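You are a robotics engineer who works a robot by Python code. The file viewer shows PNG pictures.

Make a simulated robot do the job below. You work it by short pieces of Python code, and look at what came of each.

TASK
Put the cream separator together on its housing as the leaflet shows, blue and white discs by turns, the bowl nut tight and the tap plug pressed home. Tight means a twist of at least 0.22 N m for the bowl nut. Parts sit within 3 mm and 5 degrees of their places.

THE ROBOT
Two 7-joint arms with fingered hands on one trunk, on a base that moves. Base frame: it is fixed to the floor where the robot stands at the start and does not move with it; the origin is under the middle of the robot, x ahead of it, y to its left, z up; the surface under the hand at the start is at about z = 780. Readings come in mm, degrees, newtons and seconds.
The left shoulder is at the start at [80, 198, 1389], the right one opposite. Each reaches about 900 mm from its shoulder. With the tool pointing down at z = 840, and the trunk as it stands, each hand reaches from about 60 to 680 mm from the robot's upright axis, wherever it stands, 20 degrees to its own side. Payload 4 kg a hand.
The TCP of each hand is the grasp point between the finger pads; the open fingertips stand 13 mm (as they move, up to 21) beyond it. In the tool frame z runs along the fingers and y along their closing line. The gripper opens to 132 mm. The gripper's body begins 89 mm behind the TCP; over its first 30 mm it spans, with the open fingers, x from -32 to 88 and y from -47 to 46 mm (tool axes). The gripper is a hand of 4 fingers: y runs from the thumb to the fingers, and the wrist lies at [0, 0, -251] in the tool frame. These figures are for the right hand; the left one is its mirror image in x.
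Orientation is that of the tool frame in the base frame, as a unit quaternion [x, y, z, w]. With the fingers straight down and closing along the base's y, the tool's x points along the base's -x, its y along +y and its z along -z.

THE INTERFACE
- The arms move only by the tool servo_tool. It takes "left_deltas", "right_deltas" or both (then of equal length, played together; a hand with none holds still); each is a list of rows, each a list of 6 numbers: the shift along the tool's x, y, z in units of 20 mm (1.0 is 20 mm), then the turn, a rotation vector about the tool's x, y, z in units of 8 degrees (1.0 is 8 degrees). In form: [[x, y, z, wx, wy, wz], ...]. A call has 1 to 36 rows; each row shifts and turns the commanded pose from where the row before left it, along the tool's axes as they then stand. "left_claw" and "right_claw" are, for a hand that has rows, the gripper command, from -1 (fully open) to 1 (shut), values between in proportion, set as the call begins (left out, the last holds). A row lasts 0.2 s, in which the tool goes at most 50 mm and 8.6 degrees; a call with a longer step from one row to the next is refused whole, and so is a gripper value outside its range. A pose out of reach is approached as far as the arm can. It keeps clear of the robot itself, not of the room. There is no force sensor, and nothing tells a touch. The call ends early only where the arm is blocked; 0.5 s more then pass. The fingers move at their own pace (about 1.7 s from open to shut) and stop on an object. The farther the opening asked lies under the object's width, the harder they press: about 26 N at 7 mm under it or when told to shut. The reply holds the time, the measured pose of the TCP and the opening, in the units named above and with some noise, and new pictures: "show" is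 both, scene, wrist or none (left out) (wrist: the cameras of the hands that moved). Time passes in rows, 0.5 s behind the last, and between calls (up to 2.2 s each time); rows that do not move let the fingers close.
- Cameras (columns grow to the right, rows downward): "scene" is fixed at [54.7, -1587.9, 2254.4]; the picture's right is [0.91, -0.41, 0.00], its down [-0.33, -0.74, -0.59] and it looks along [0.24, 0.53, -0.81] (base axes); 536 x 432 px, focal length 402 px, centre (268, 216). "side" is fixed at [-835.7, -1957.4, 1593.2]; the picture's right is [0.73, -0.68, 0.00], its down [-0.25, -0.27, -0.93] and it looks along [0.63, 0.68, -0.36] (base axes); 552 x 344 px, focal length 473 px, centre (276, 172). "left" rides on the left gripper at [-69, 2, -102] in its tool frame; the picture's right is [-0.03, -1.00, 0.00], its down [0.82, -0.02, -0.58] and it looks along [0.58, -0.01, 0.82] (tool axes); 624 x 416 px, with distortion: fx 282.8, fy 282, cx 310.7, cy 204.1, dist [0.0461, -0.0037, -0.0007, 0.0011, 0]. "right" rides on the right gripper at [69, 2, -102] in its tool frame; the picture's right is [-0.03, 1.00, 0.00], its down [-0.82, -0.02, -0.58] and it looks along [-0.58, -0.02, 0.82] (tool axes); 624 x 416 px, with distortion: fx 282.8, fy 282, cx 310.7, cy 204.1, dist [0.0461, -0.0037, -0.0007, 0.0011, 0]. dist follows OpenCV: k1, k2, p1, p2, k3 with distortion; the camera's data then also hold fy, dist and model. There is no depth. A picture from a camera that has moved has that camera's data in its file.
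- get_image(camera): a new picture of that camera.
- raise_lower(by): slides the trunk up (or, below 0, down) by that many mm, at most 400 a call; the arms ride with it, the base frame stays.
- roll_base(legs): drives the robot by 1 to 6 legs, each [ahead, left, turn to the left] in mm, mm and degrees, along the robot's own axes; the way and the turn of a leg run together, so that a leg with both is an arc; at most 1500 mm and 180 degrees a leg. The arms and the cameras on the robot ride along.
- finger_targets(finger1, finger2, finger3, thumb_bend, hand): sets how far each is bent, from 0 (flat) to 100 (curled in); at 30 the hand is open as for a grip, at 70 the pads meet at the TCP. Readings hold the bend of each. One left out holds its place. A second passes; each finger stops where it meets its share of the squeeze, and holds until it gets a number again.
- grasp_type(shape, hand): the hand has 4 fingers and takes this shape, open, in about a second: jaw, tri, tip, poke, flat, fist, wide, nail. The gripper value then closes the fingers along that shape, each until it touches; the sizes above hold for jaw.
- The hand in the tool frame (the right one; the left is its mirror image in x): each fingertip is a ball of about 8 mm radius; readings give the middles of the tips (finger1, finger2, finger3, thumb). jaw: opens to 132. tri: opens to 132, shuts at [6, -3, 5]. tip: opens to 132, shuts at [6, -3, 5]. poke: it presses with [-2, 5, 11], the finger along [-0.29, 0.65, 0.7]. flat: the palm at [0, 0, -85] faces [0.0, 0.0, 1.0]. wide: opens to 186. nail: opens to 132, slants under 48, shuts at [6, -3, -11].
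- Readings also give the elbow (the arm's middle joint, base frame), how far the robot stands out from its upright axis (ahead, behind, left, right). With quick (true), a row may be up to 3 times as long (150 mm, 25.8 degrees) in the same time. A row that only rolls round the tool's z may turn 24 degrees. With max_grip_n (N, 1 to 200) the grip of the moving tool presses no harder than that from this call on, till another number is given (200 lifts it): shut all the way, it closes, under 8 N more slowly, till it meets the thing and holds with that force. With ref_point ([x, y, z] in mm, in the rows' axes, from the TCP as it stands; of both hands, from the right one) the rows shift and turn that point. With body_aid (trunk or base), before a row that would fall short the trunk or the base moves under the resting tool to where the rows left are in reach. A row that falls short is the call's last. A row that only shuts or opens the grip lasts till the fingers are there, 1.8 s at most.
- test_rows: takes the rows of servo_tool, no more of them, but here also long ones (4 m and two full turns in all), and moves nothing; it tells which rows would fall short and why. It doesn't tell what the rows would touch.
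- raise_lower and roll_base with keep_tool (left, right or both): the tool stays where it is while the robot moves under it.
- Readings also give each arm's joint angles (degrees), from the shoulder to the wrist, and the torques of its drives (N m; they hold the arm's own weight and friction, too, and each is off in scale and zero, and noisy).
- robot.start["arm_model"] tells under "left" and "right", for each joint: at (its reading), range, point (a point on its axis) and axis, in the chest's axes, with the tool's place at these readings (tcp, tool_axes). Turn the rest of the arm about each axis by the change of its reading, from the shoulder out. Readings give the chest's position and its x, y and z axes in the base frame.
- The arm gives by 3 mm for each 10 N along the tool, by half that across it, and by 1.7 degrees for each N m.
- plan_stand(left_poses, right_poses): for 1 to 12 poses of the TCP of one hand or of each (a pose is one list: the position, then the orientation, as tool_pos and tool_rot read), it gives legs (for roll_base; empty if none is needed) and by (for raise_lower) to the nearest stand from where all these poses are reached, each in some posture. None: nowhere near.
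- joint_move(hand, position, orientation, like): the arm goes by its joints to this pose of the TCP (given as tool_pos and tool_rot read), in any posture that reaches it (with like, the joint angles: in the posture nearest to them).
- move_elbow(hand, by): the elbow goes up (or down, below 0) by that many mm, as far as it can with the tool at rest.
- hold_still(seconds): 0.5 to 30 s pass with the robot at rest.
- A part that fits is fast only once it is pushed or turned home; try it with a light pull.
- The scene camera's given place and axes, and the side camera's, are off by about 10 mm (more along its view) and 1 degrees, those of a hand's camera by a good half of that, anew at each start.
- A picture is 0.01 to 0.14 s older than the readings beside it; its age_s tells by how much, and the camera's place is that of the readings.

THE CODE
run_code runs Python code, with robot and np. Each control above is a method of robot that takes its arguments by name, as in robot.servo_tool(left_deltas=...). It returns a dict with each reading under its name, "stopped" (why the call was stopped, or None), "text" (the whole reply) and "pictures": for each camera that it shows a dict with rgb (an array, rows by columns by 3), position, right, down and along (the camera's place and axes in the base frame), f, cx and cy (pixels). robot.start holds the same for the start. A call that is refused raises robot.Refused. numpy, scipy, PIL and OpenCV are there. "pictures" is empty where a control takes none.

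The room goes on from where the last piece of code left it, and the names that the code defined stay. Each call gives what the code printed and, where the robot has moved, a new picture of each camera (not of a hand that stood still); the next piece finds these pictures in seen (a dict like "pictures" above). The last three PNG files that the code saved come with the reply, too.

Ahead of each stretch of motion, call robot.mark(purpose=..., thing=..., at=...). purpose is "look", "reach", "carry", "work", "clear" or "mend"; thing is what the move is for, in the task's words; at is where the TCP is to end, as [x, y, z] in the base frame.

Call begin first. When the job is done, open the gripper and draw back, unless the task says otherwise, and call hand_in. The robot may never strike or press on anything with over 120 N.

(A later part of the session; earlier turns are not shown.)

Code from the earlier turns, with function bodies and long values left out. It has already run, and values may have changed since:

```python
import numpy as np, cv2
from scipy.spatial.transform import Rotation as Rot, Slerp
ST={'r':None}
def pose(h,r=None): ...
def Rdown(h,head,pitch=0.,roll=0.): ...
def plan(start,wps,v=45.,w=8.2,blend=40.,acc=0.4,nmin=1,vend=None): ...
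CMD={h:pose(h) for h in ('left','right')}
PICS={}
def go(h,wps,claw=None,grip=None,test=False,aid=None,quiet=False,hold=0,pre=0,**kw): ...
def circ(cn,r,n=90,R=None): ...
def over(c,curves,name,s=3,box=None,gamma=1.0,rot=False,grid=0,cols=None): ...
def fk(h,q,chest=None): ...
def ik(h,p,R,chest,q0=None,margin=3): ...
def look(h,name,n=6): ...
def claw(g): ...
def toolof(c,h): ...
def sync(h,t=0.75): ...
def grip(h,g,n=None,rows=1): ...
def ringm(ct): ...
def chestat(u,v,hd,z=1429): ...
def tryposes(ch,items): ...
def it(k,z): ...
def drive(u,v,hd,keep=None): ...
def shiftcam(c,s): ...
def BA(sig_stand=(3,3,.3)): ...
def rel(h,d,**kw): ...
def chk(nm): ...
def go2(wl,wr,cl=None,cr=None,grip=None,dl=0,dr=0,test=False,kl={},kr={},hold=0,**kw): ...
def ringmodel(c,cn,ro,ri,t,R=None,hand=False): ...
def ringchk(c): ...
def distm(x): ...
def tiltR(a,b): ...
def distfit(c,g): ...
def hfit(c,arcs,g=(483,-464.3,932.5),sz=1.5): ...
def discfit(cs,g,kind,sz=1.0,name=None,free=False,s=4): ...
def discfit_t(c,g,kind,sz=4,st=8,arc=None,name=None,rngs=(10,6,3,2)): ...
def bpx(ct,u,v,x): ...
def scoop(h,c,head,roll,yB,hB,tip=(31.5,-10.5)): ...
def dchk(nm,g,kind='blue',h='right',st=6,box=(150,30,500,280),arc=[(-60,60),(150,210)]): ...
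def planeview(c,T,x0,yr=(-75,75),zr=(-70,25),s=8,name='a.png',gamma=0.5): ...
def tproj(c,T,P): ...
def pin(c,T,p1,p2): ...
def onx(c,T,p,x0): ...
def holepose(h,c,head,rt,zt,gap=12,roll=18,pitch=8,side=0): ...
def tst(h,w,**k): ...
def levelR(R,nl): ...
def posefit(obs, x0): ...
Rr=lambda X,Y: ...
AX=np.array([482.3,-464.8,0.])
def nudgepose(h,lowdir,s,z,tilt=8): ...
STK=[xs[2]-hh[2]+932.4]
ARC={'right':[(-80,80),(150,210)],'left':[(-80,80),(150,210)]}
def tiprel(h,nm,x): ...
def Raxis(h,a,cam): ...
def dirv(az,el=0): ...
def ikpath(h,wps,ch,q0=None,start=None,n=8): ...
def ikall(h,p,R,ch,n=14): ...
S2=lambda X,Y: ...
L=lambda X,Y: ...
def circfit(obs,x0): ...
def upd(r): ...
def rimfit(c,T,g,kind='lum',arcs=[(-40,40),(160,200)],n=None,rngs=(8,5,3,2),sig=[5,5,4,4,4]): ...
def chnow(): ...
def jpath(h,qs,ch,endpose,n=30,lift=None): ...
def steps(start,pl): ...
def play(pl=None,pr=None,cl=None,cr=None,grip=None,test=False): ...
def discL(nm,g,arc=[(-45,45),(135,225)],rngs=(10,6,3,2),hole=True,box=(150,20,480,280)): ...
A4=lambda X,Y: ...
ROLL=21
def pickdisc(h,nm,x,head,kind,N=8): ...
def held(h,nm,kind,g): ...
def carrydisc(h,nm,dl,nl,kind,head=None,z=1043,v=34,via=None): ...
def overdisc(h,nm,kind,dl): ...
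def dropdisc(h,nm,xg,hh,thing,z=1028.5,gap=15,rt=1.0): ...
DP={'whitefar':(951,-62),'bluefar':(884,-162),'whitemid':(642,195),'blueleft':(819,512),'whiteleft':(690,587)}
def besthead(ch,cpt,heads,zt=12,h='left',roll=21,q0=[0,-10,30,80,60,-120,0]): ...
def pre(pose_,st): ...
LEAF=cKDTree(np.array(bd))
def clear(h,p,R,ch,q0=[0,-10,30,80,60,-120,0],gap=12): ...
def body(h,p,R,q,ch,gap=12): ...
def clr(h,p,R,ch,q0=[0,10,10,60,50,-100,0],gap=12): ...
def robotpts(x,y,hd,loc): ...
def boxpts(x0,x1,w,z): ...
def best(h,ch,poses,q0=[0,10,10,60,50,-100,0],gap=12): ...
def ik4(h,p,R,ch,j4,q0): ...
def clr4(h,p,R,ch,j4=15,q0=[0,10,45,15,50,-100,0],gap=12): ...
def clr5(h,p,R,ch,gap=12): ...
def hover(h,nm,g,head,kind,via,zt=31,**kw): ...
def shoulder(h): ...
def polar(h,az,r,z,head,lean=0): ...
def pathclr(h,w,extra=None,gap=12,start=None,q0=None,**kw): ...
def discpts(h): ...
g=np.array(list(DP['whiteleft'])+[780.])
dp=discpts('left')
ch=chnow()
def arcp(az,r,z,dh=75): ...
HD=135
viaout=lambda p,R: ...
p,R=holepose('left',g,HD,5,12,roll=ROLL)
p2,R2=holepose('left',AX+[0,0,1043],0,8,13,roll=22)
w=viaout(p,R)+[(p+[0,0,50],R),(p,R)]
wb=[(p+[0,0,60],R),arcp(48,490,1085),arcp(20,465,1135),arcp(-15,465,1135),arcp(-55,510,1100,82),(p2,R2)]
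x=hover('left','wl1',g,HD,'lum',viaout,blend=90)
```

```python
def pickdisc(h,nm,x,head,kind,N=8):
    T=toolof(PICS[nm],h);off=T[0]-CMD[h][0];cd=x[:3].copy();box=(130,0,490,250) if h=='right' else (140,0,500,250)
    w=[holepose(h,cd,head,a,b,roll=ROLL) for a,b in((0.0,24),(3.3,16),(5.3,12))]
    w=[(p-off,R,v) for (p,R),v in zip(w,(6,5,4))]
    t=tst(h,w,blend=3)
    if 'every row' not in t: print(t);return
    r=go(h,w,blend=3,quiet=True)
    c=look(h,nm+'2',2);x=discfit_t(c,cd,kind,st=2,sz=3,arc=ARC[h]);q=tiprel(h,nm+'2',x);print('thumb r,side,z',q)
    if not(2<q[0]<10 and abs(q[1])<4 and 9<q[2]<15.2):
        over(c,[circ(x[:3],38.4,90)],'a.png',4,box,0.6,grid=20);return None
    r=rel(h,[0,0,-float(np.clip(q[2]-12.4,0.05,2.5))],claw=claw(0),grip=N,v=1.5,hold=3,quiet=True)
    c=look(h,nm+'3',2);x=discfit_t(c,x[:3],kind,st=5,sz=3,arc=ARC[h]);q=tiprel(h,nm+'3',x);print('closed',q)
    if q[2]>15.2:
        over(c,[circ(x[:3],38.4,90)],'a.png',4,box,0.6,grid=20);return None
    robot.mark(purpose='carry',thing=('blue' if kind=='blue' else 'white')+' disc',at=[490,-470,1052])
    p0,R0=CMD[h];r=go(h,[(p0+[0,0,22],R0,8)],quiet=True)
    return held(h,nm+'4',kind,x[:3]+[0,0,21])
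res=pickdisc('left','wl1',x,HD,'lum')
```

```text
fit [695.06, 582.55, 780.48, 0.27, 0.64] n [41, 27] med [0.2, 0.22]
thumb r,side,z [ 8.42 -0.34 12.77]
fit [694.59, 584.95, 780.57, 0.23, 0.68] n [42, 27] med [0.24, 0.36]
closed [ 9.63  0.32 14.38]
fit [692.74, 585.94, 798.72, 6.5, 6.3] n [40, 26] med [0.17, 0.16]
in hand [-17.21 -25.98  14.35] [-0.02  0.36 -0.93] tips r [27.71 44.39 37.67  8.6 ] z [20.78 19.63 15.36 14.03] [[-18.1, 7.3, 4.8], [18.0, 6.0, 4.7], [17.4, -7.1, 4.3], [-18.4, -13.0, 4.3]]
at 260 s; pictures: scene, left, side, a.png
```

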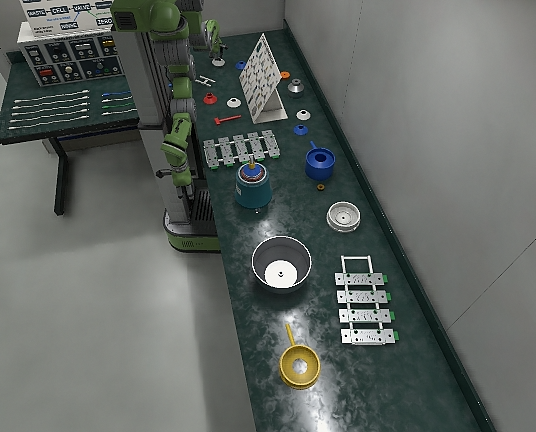

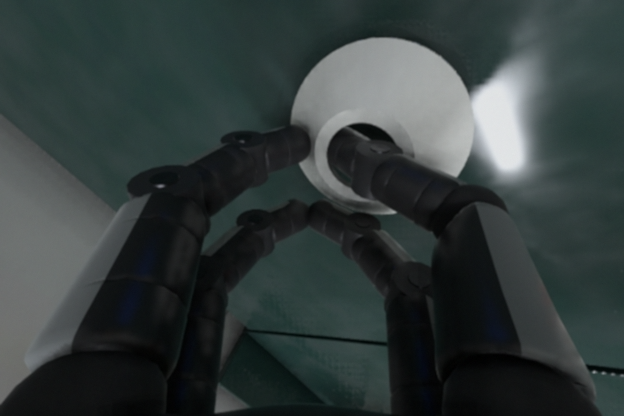

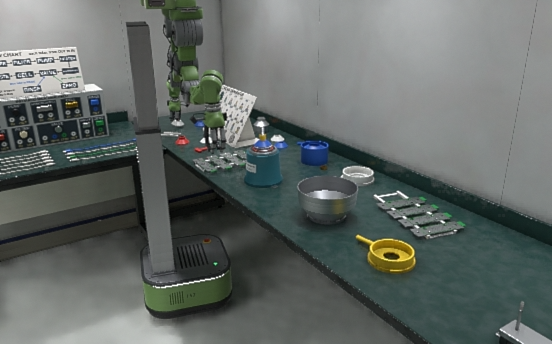

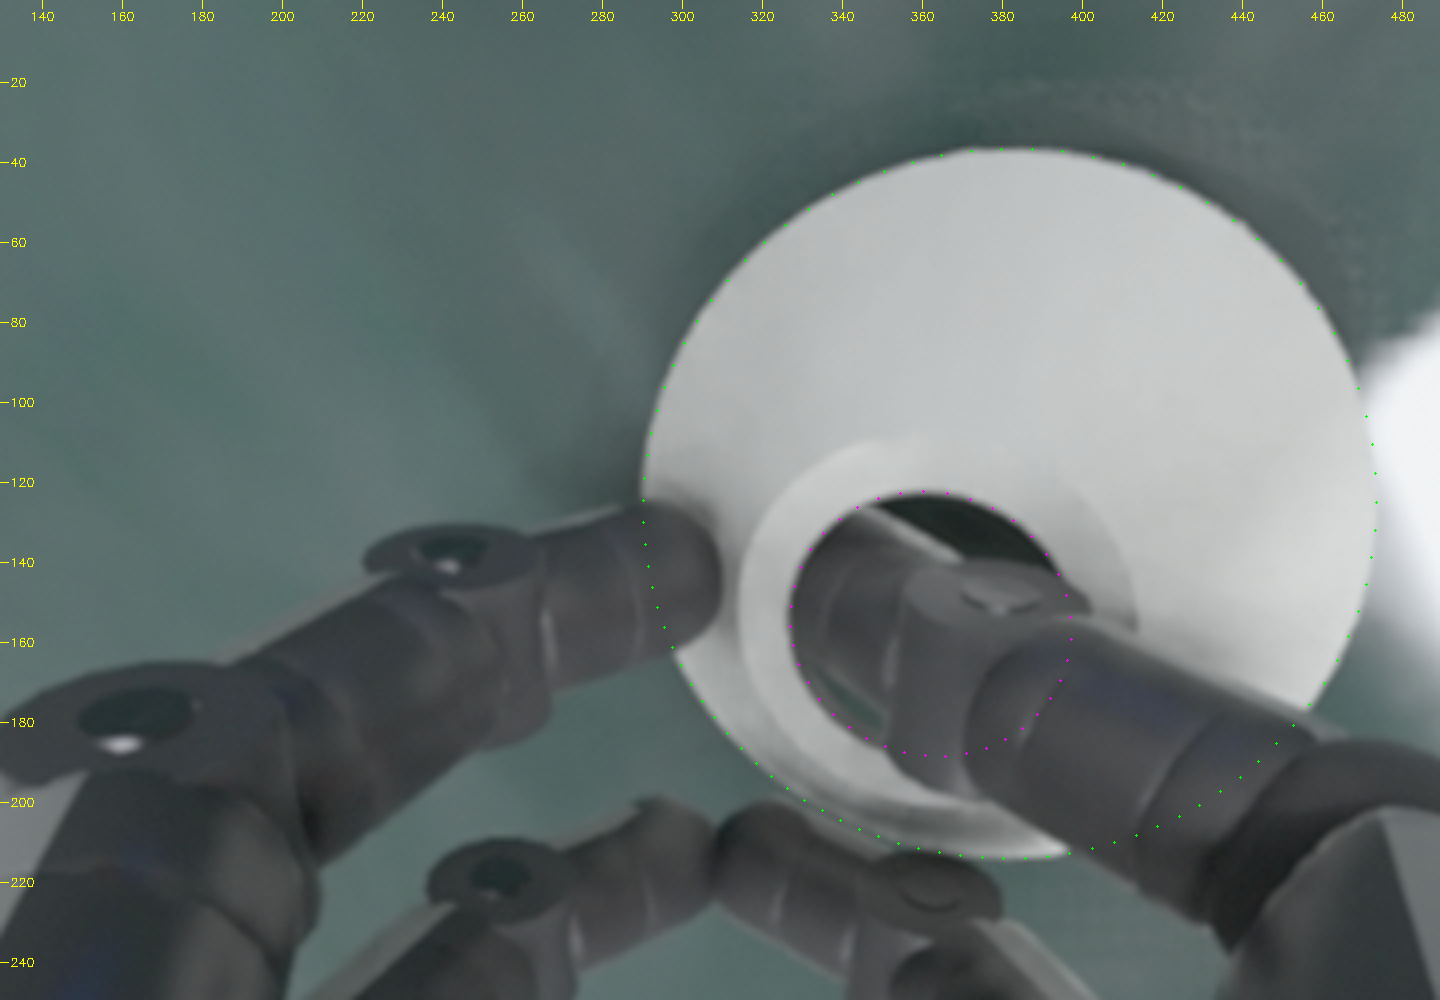

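```python
x,dl,nl=res
p0,R0=CMD['left'];R1=levelR(R0,nl)
r=go('left',[(p0+[4,-4,55],R1,16)],quiet=True)
T=pose('left');res=held('left','wl15','lum',T[0]+T[1].apply(dl))
```

```text
fit [698.99, 578.68, 855.33, 0.54, 0.67] n [34, 26] med [0.12, 0.17]
in hand [-16.86 -26.04  14.47] [-0.04  0.35 -0.93] tips r [27.77 44.43 37.62  8.66] z [20.86 19.07 14.84 14.17] [[-18.1, 7.3, 4.8], [18.0, 6.0, 4.7], [17.4, -7.1, 4.3], [-18.4, -13.0, 4.3]]
at 262 s; pictures: scene, left, side, a.png
```

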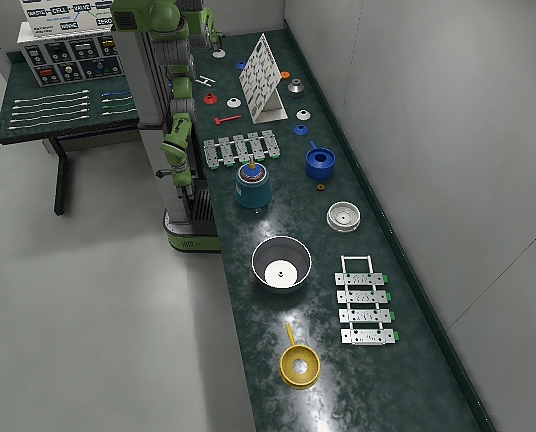

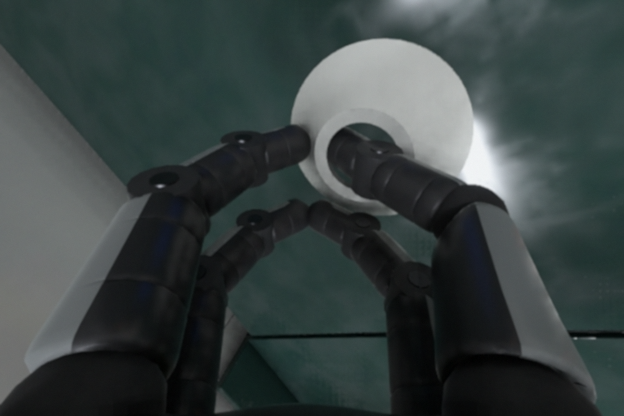

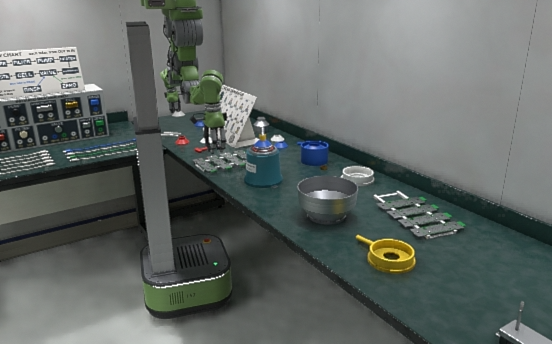

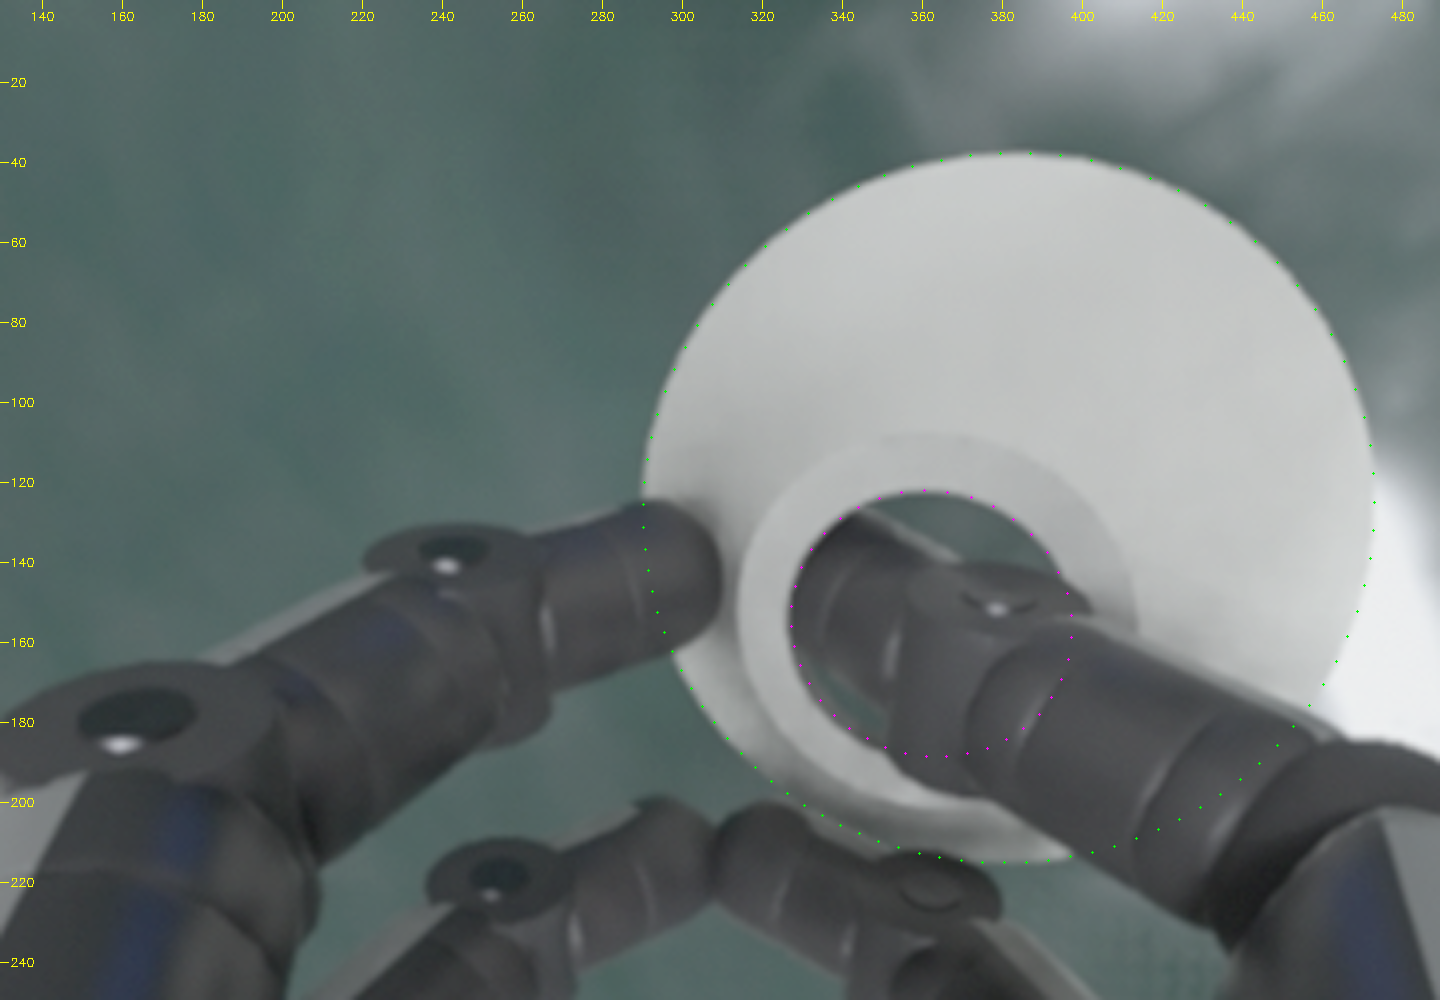

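```python
def Rz(a): return Rot.from_euler('z',a,degrees=True)
def swing(h,nm,dl,nl,kind,hd0,hd1,arc,v=40):
    p0,R0=CMD[h];RL=levelR(R0,nl);R=Rz(hd1-hd0)*RL
    p=AX+[0,0,1043]-R.apply(dl)
    w=[(polar(h,az,r_,z,0)[0],Rz(hd-hd0)*RL,v) for az,r_,z,hd in arc]+[(p,R,v)]
    t=tst(h,w,blend=90);print(t,pathclr(h,w,discpts(h),blend=90))
    if 'every row' not in t: return
    r=go(h,w,blend=90)
    return overdisc(h,nm,kind,dl)
x,dl,nl=res;print(sync('left',0.4))
res2=swing('left','wl2',dl,nl,'lum',HD,0,[(52,495,1095,125),(22,465,1140,98),(-15,465,1140,65),(-55,510,1110,28)])
```

```text
(array([ 2.03,  1.8 , -2.6 ]), array([-0.21,  0.  , -0.16]))
38 rows: every row is in reach leaf 65 part 10 at row 23/38
rows 38 err [ 0.58  2.57 -2.15] [ 0.18  0.25 -0.16]
t 271.7 stopped None base [309.3, -7.6, -25.9]
 left pos [ 500.6 -481.5 1062.9] z-axis [-0.043, -0.35, -0.936] gap 5.5 bend [71.0, 71.0, 71.0, 67.0] J [-59.2, 20.1, 54.4, 33.4, 37.6, -105.9, 29.4]
   tq [-0.51, 15.75, 12.37, 7.14, 0.37, 0.55, -0.02]
fit [484.38, -463.29, 1043.61, 2.5, -1.92] n [36, 22] med [0.18, 0.12]
fit [481.87, -466.11, 932.13] n [28] med [0.07]
in hand [-15.82 -25.98  13.51] rel [   2.52    2.83 1043.87] [[-18.1, 7.3, 4.8], [18.3, 5.9, 4.5], [17.9, -7.7, 4.1], [-18.8, -12.3, 3.9]]
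at 272 s; pictures: scene, left, side, a.png
```

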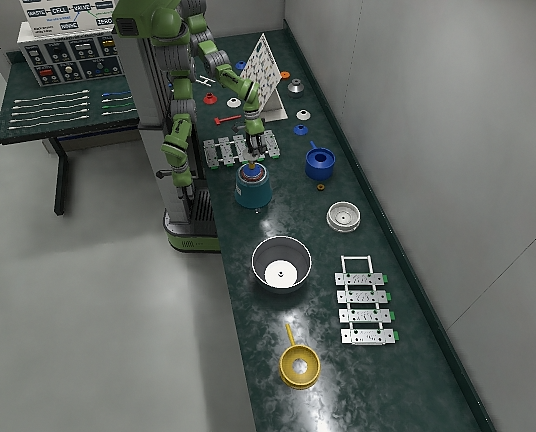

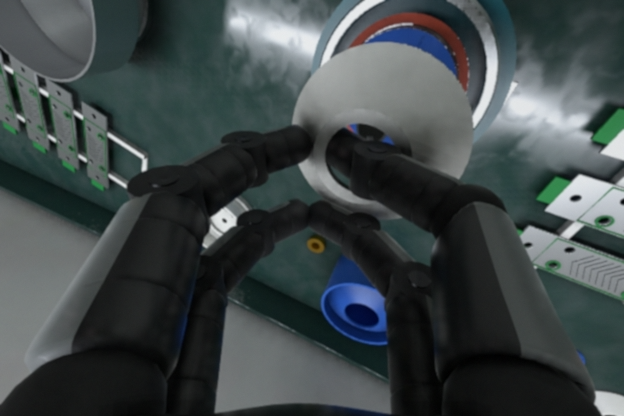

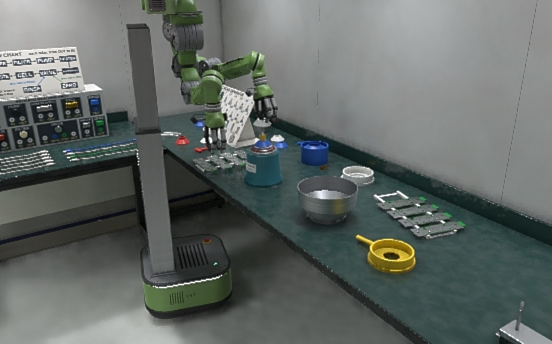

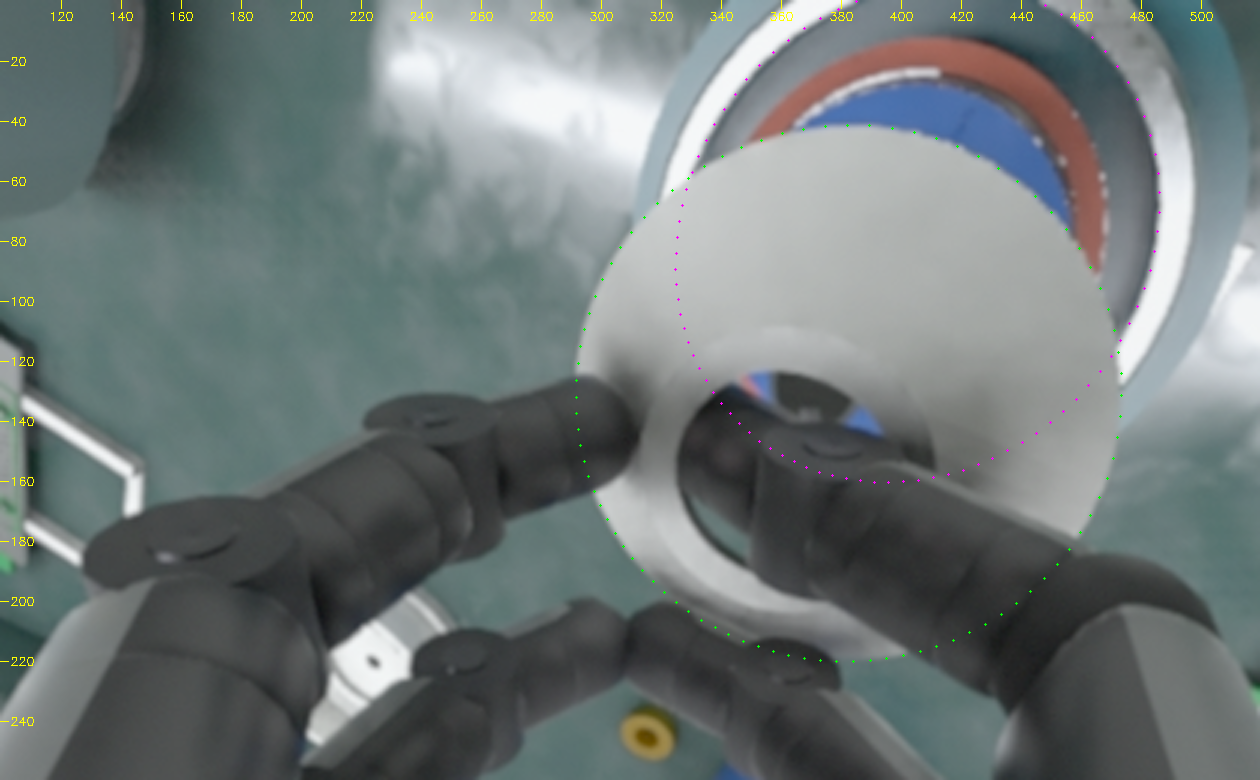

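```python
def dropdisc(h,nm,xg,hh,thing,z=1028.5,gap=15,rt=1.0):
    p,R=CMD[h];d=R.apply([0,1,0]);d[2]=0;d/=np.linalg.norm(d)
    dv=hh+[0,0,z-932.4]-d*rt-xg[:3];print(dv)
    n=tiltR(*xg[3:]).apply([0,0,1]);R2=levelR(R,R.inv().apply(n));T=toolof(PICS[nm[0]],h)
    arm=xg[:3]-T[0];dv=dv+arm-(R2*R.inv()).apply(arm)
    r=go(h,[(p+[dv[0],dv[1],dv[2]*0.6],R2,6),(p+dv,R2,4)],blend=3,quiet=True)
    robot.mark(purpose='clear',thing=thing,at=[float(a) for a in CMD[h][0]])
    r=grip(h,gap,None,2)
    c=look(h,nm[1],3);over(c,[],'a.png',4,(100,0,420,240) if h=='right' else (220,0,540,240),0.6,grid=20);return c
c=dropdisc('left',('wl2','wl3'),*res2,'white disc')
```

```text
[ -2.53  -1.83 -15.37]
t 274.7 stopped None base [309.3, -7.6, -25.9]
 left pos [ 501.2 -484.3 1048.1] z-axis [-0.071, -0.39, -0.918] gap 16.0 bend [66.0, 66.0, 66.0, 65.0] J [-58.5, 17.3, 53.7, 35.8, 37.6, -101.3, 26.8]
   tq [-0.74, 16.13, 12.15, 6.76, 0.39, 0.48, 0.04]
   tips [[-17.9, 14.7, 4.6], [17.4, 14.7, 5.4], [17.7, -14.8, 5.0], [-18.1, -14.5, 4.6]]
at 275 s; pictures: scene, left, side, a.png
```

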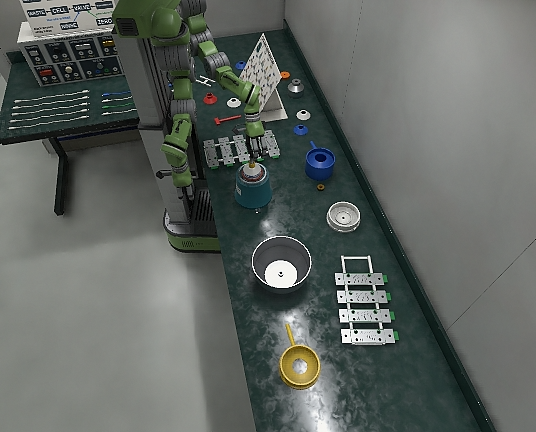

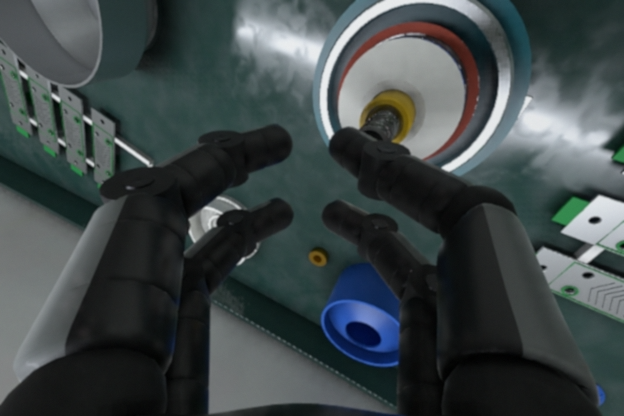

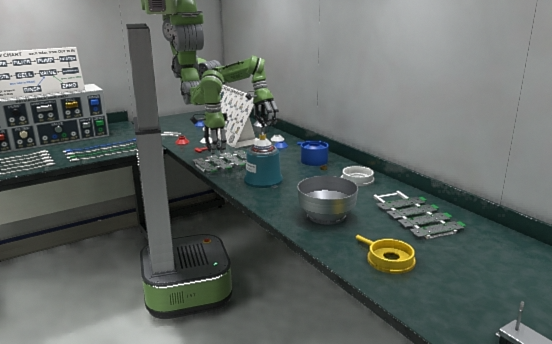

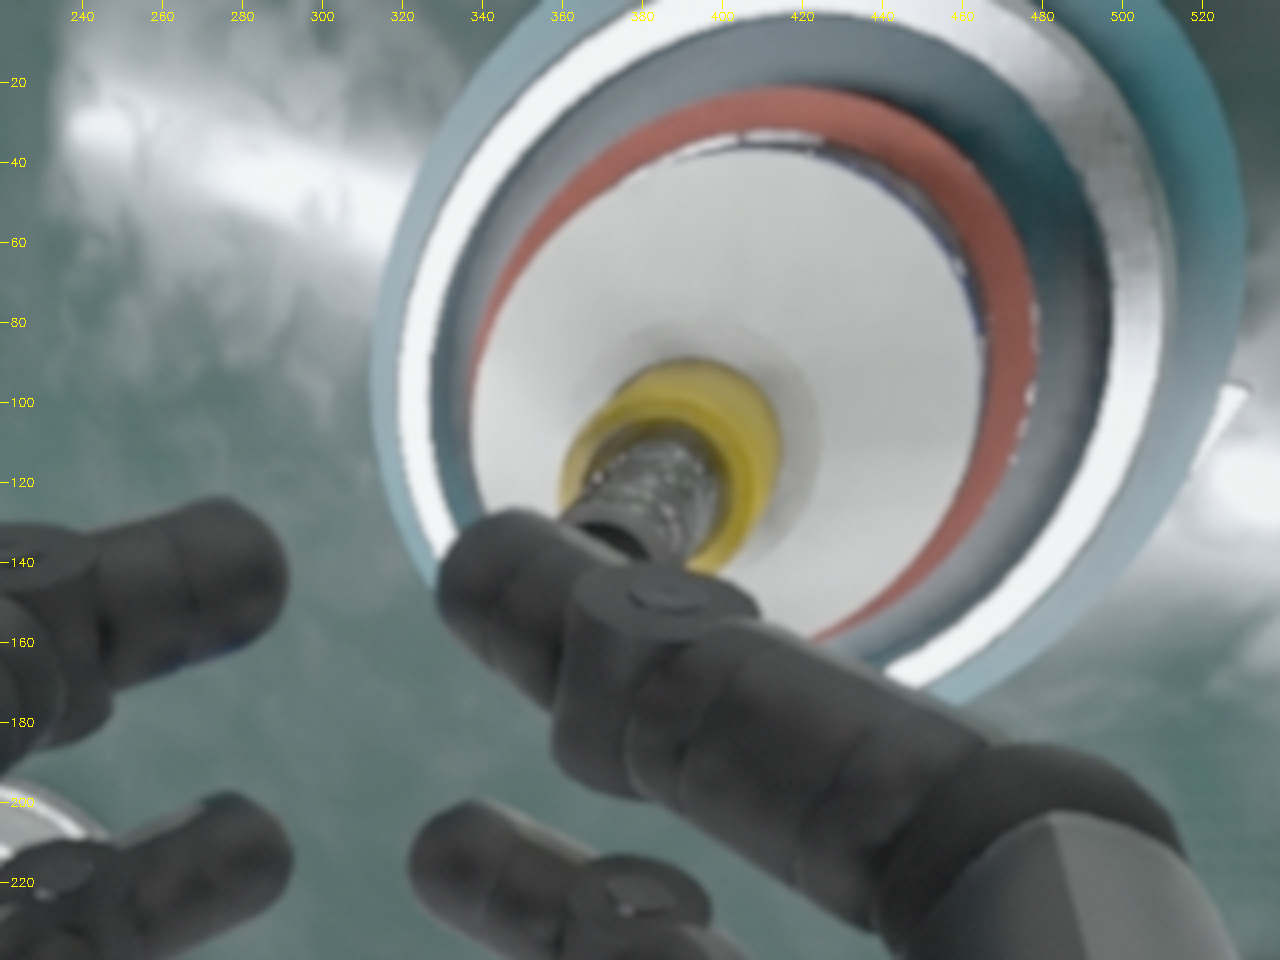

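```python
hh=hfit(c,[(0,360)]);xs=discfit_t(c,hh+[0,0,20],'lum',st=3,sz=3,arc=[(0,360)]);STK.append(xs[2]-hh[2]+932.4);print(np.round(STK,1),xs[:2]-hh[:2])
holepose.__defaults__=(12,18,5,0)
print(sync('left',0.5))
g=np.array(list(DP['blueleft'])+[780.5]);HD=70
p0,R0=CMD['left']
def viaout(p,R): return [(p0+[0,0,25],R0),arcp(-55,510,1105,72),arcp(-15,465,1135,55),arcp(22,470,1135,38),arcp(47,505,1070,22)]
p,R=holepose('left',g,HD,5,12,roll=ROLL)
print(pathclr('left',viaout(p,R)+[(p+[0,0,50],R),(p,R)],blend=80))
x=hover('left','bl1',g,HD,'blue',viaout,blend=80)
```

```text
fit [481.0, -465.9, 931.88] n [49] med [0.07]
fit [480.93, -466.69, 953.76, -0.7, -1.3] n [52, 35] med [0.09, 0.35]
[939.7 945.1 948.3 954.3] [-0.08 -0.8 ]
(array([ 2.15,  0.72, -1.16]), array([ 0.21,  0.1 , -0.19]))
leaf 53 part 8 at row 35/35
36 rows: every row is in reach
rows 35 err [-0.15  0.04 -1.72] [ 0.01 -0.07 -0.14]
t 282.8 stopped None base [309.3, -7.6, -25.9]
 left pos [833.9 524.8 821. ] z-axis [0.366, -0.047, -0.93] gap 11.5 bend [66.0, 67.0, 66.0, 67.0] J [81.3, 16.7, 29.1, 32.1, 43.9, -81.5, -59.1]
   tq [-0.38, 13.62, 10.87, 6.39, 0.65, 0.32, 0.03]
fit [815.5, 512.98, 780.31, 0.6, -0.21] n [41, 31] med [0.08, 0.17]
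tips radial [27.2  44.28 35.65  2.02] height [40.8  42.83 33.1  30.24] TCP [833.2  524.3  821.59]
[ 2.01  0.19 30.24]
at 283 s; pictures: scene, left, side, a.png
```

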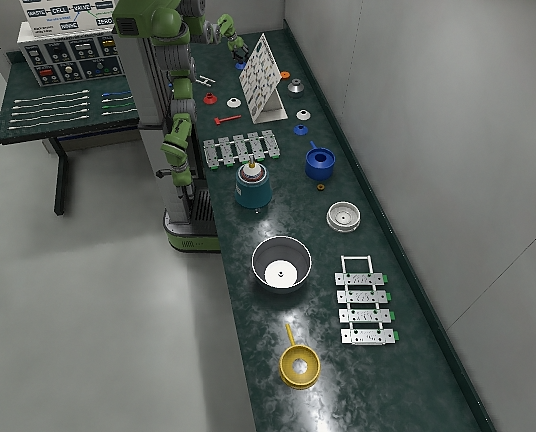

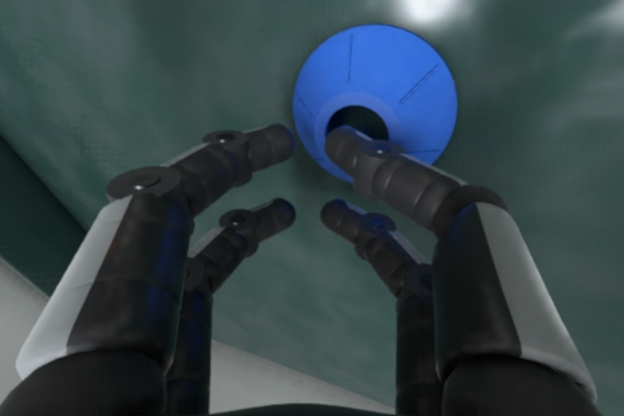

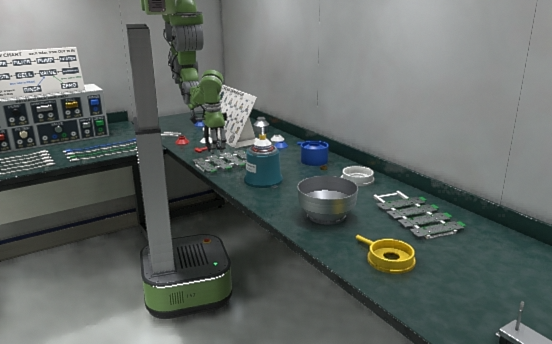

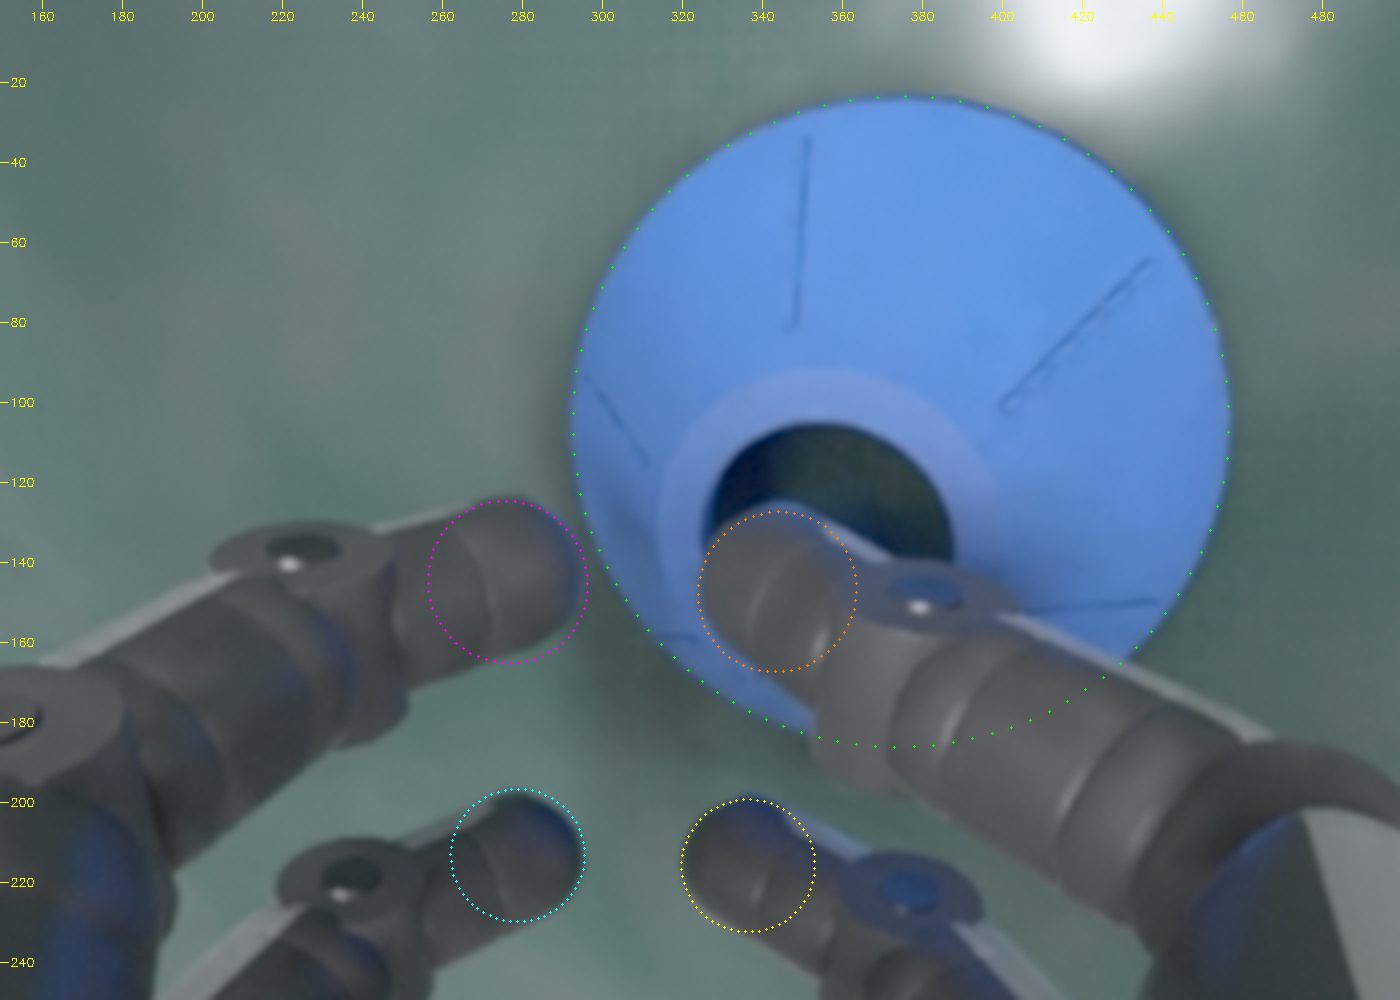

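```python
res=pickdisc('left','bl1',x,HD,'blue')
```

```text
fit [816.51, 512.86, 780.6, 0.61, -0.05] n [44, 27] med [0.16, 0.2]
thumb r,side,z [ 6.69  0.35 15.08]
fit [815.2, 514.13, 780.87, 0.61, -0.09] n [44, 27] med [0.12, 0.22]
closed [ 9.54  0.74 12.75]
fit [813.39, 513.04, 798.28, 1.99, -0.11] n [44, 28] med [0.12, 0.26]
in hand [-19.81 -25.16  14.64] [ 0.05  0.37 -0.93] tips r [26.56 45.04 38.85  9.64] z [20.44 22.66 18.73 13.37] [[-17.5, 7.0, 5.5], [18.5, 6.1, 4.8], [17.0, -5.1, 4.5], [-18.7, -11.3, 5.8]]
at 287 s; pictures: scene, left, side, a.png
```

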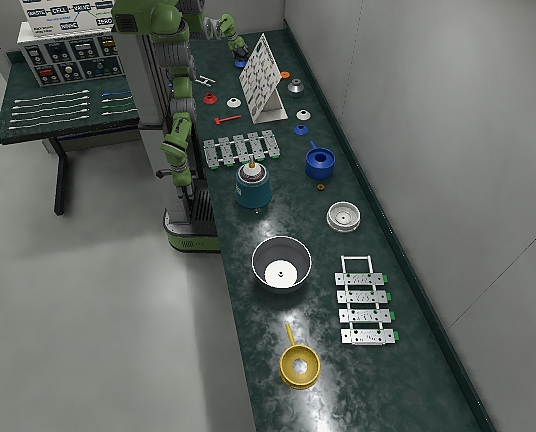

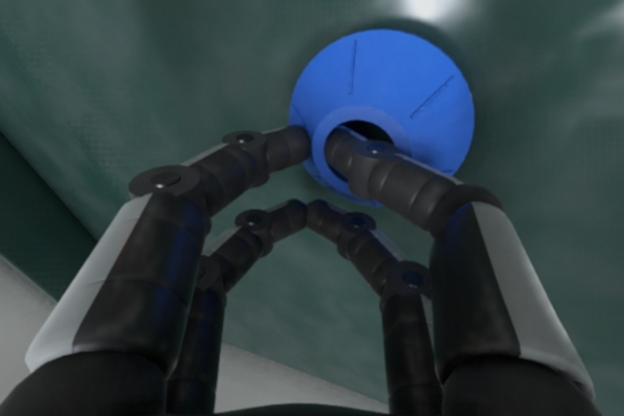

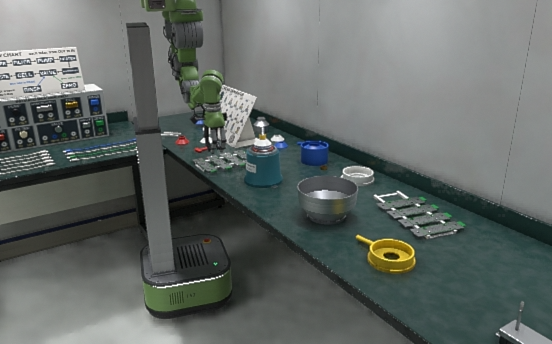

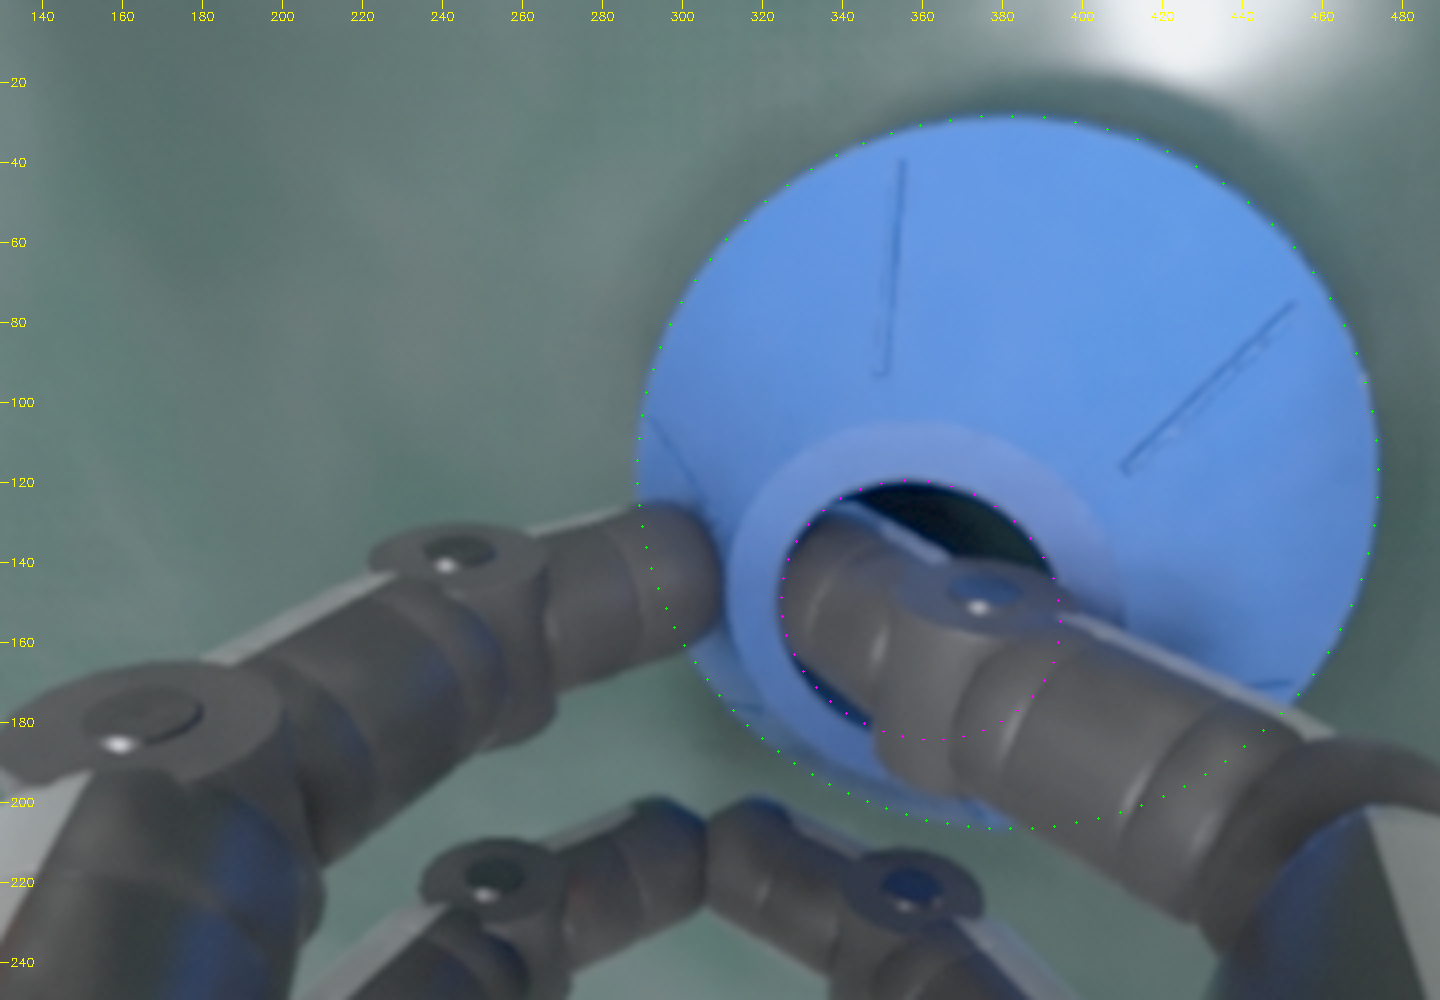

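```python
x,dl,nl=res;print(sync('left',0.3))
def okhand(h,nm,res2,dl):
    if res2 is None: return False
    T=toolof(PICS[nm],h);d=T[1].inv().apply(res2[0][:3]-T[0]);tp=np.array(ST['r'][h+'_fingertips'])
    return np.linalg.norm(d-dl)<5 and tp[0,1]-tp[3,1]>15 and np.hypot(*(res2[0][:2]-res2[1][:2]))<8 and np.hypot(*res2[0][3:])<10
res2=swing('left','bl2',dl,nl,'blue',HD,0,[(47.5,520,1100,70),(22,470,1142,60),(-15,465,1142,42),(-55,510,1110,18)])
if okhand('left','bl2',res2,dl):
    import shutil;shutil.copy('a.png','b.png')
    c=dropdisc('left',('bl2','bl3'),*res2,'blue disc')
```

```text
(array([-0.5 ,  0.38, -2.16]), array([-0.04, -0.04, -0.13]))
38 rows: every row is in reach leaf 66 part 10 at row 11/38
rows 38 err [ 1.62 -0.51  0.31] [-0.06  0.03  0.22]
t 297.2 stopped None base [309.3, -7.6, -25.9]
 left pos [ 502.5 -483.3 1067.2] z-axis [0.05, -0.369, -0.928] gap 2.9 bend [71.0, 71.0, 71.0, 67.0] J [-61.5, 17.2, 62.0, 26.6, 29.5, -100.9, 28.1]
   tq [-0.29, 15.33, 12.91, 7.21, 0.28, 0.41, 0.04]
fit [484.71, -465.66, 1042.7, 4.12, -2.19] n [38, 11] med [0.16, 0.77]
fit [482.19, -465.93, 931.22] n [26] med [0.06]
in hand [-18.44 -25.41  14.34] rel [   2.53    0.27 1043.87] [[-17.3, 6.7, 6.3], [18.5, 6.1, 4.8], [17.0, -5.1, 4.5], [-18.7, -11.3, 5.8]]
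[ -2.51   0.73 -15.37]
t 299.8 stopped None base [309.3, -7.6, -25.9]
 left pos [ 501.  -480.4 1053. ] z-axis [0.014, -0.439, -0.899] gap 15.1 bend [65.0, 66.0, 66.0, 65.0] J [-60.7, 10.6, 63.5, 31.6, 29.4, -95.3, 25.5]
   tq [-0.65, 14.59, 12.38, 6.97, 0.29, 0.51, 0.02]
   tips [[-18.0, 16.3, 6.3], [18.0, 15.6, 5.5], [18.9, -15.2, 5.3], [-18.7, -15.6, 5.5]]
at 300 s; pictures: scene, left, side, b.png, a.png
```

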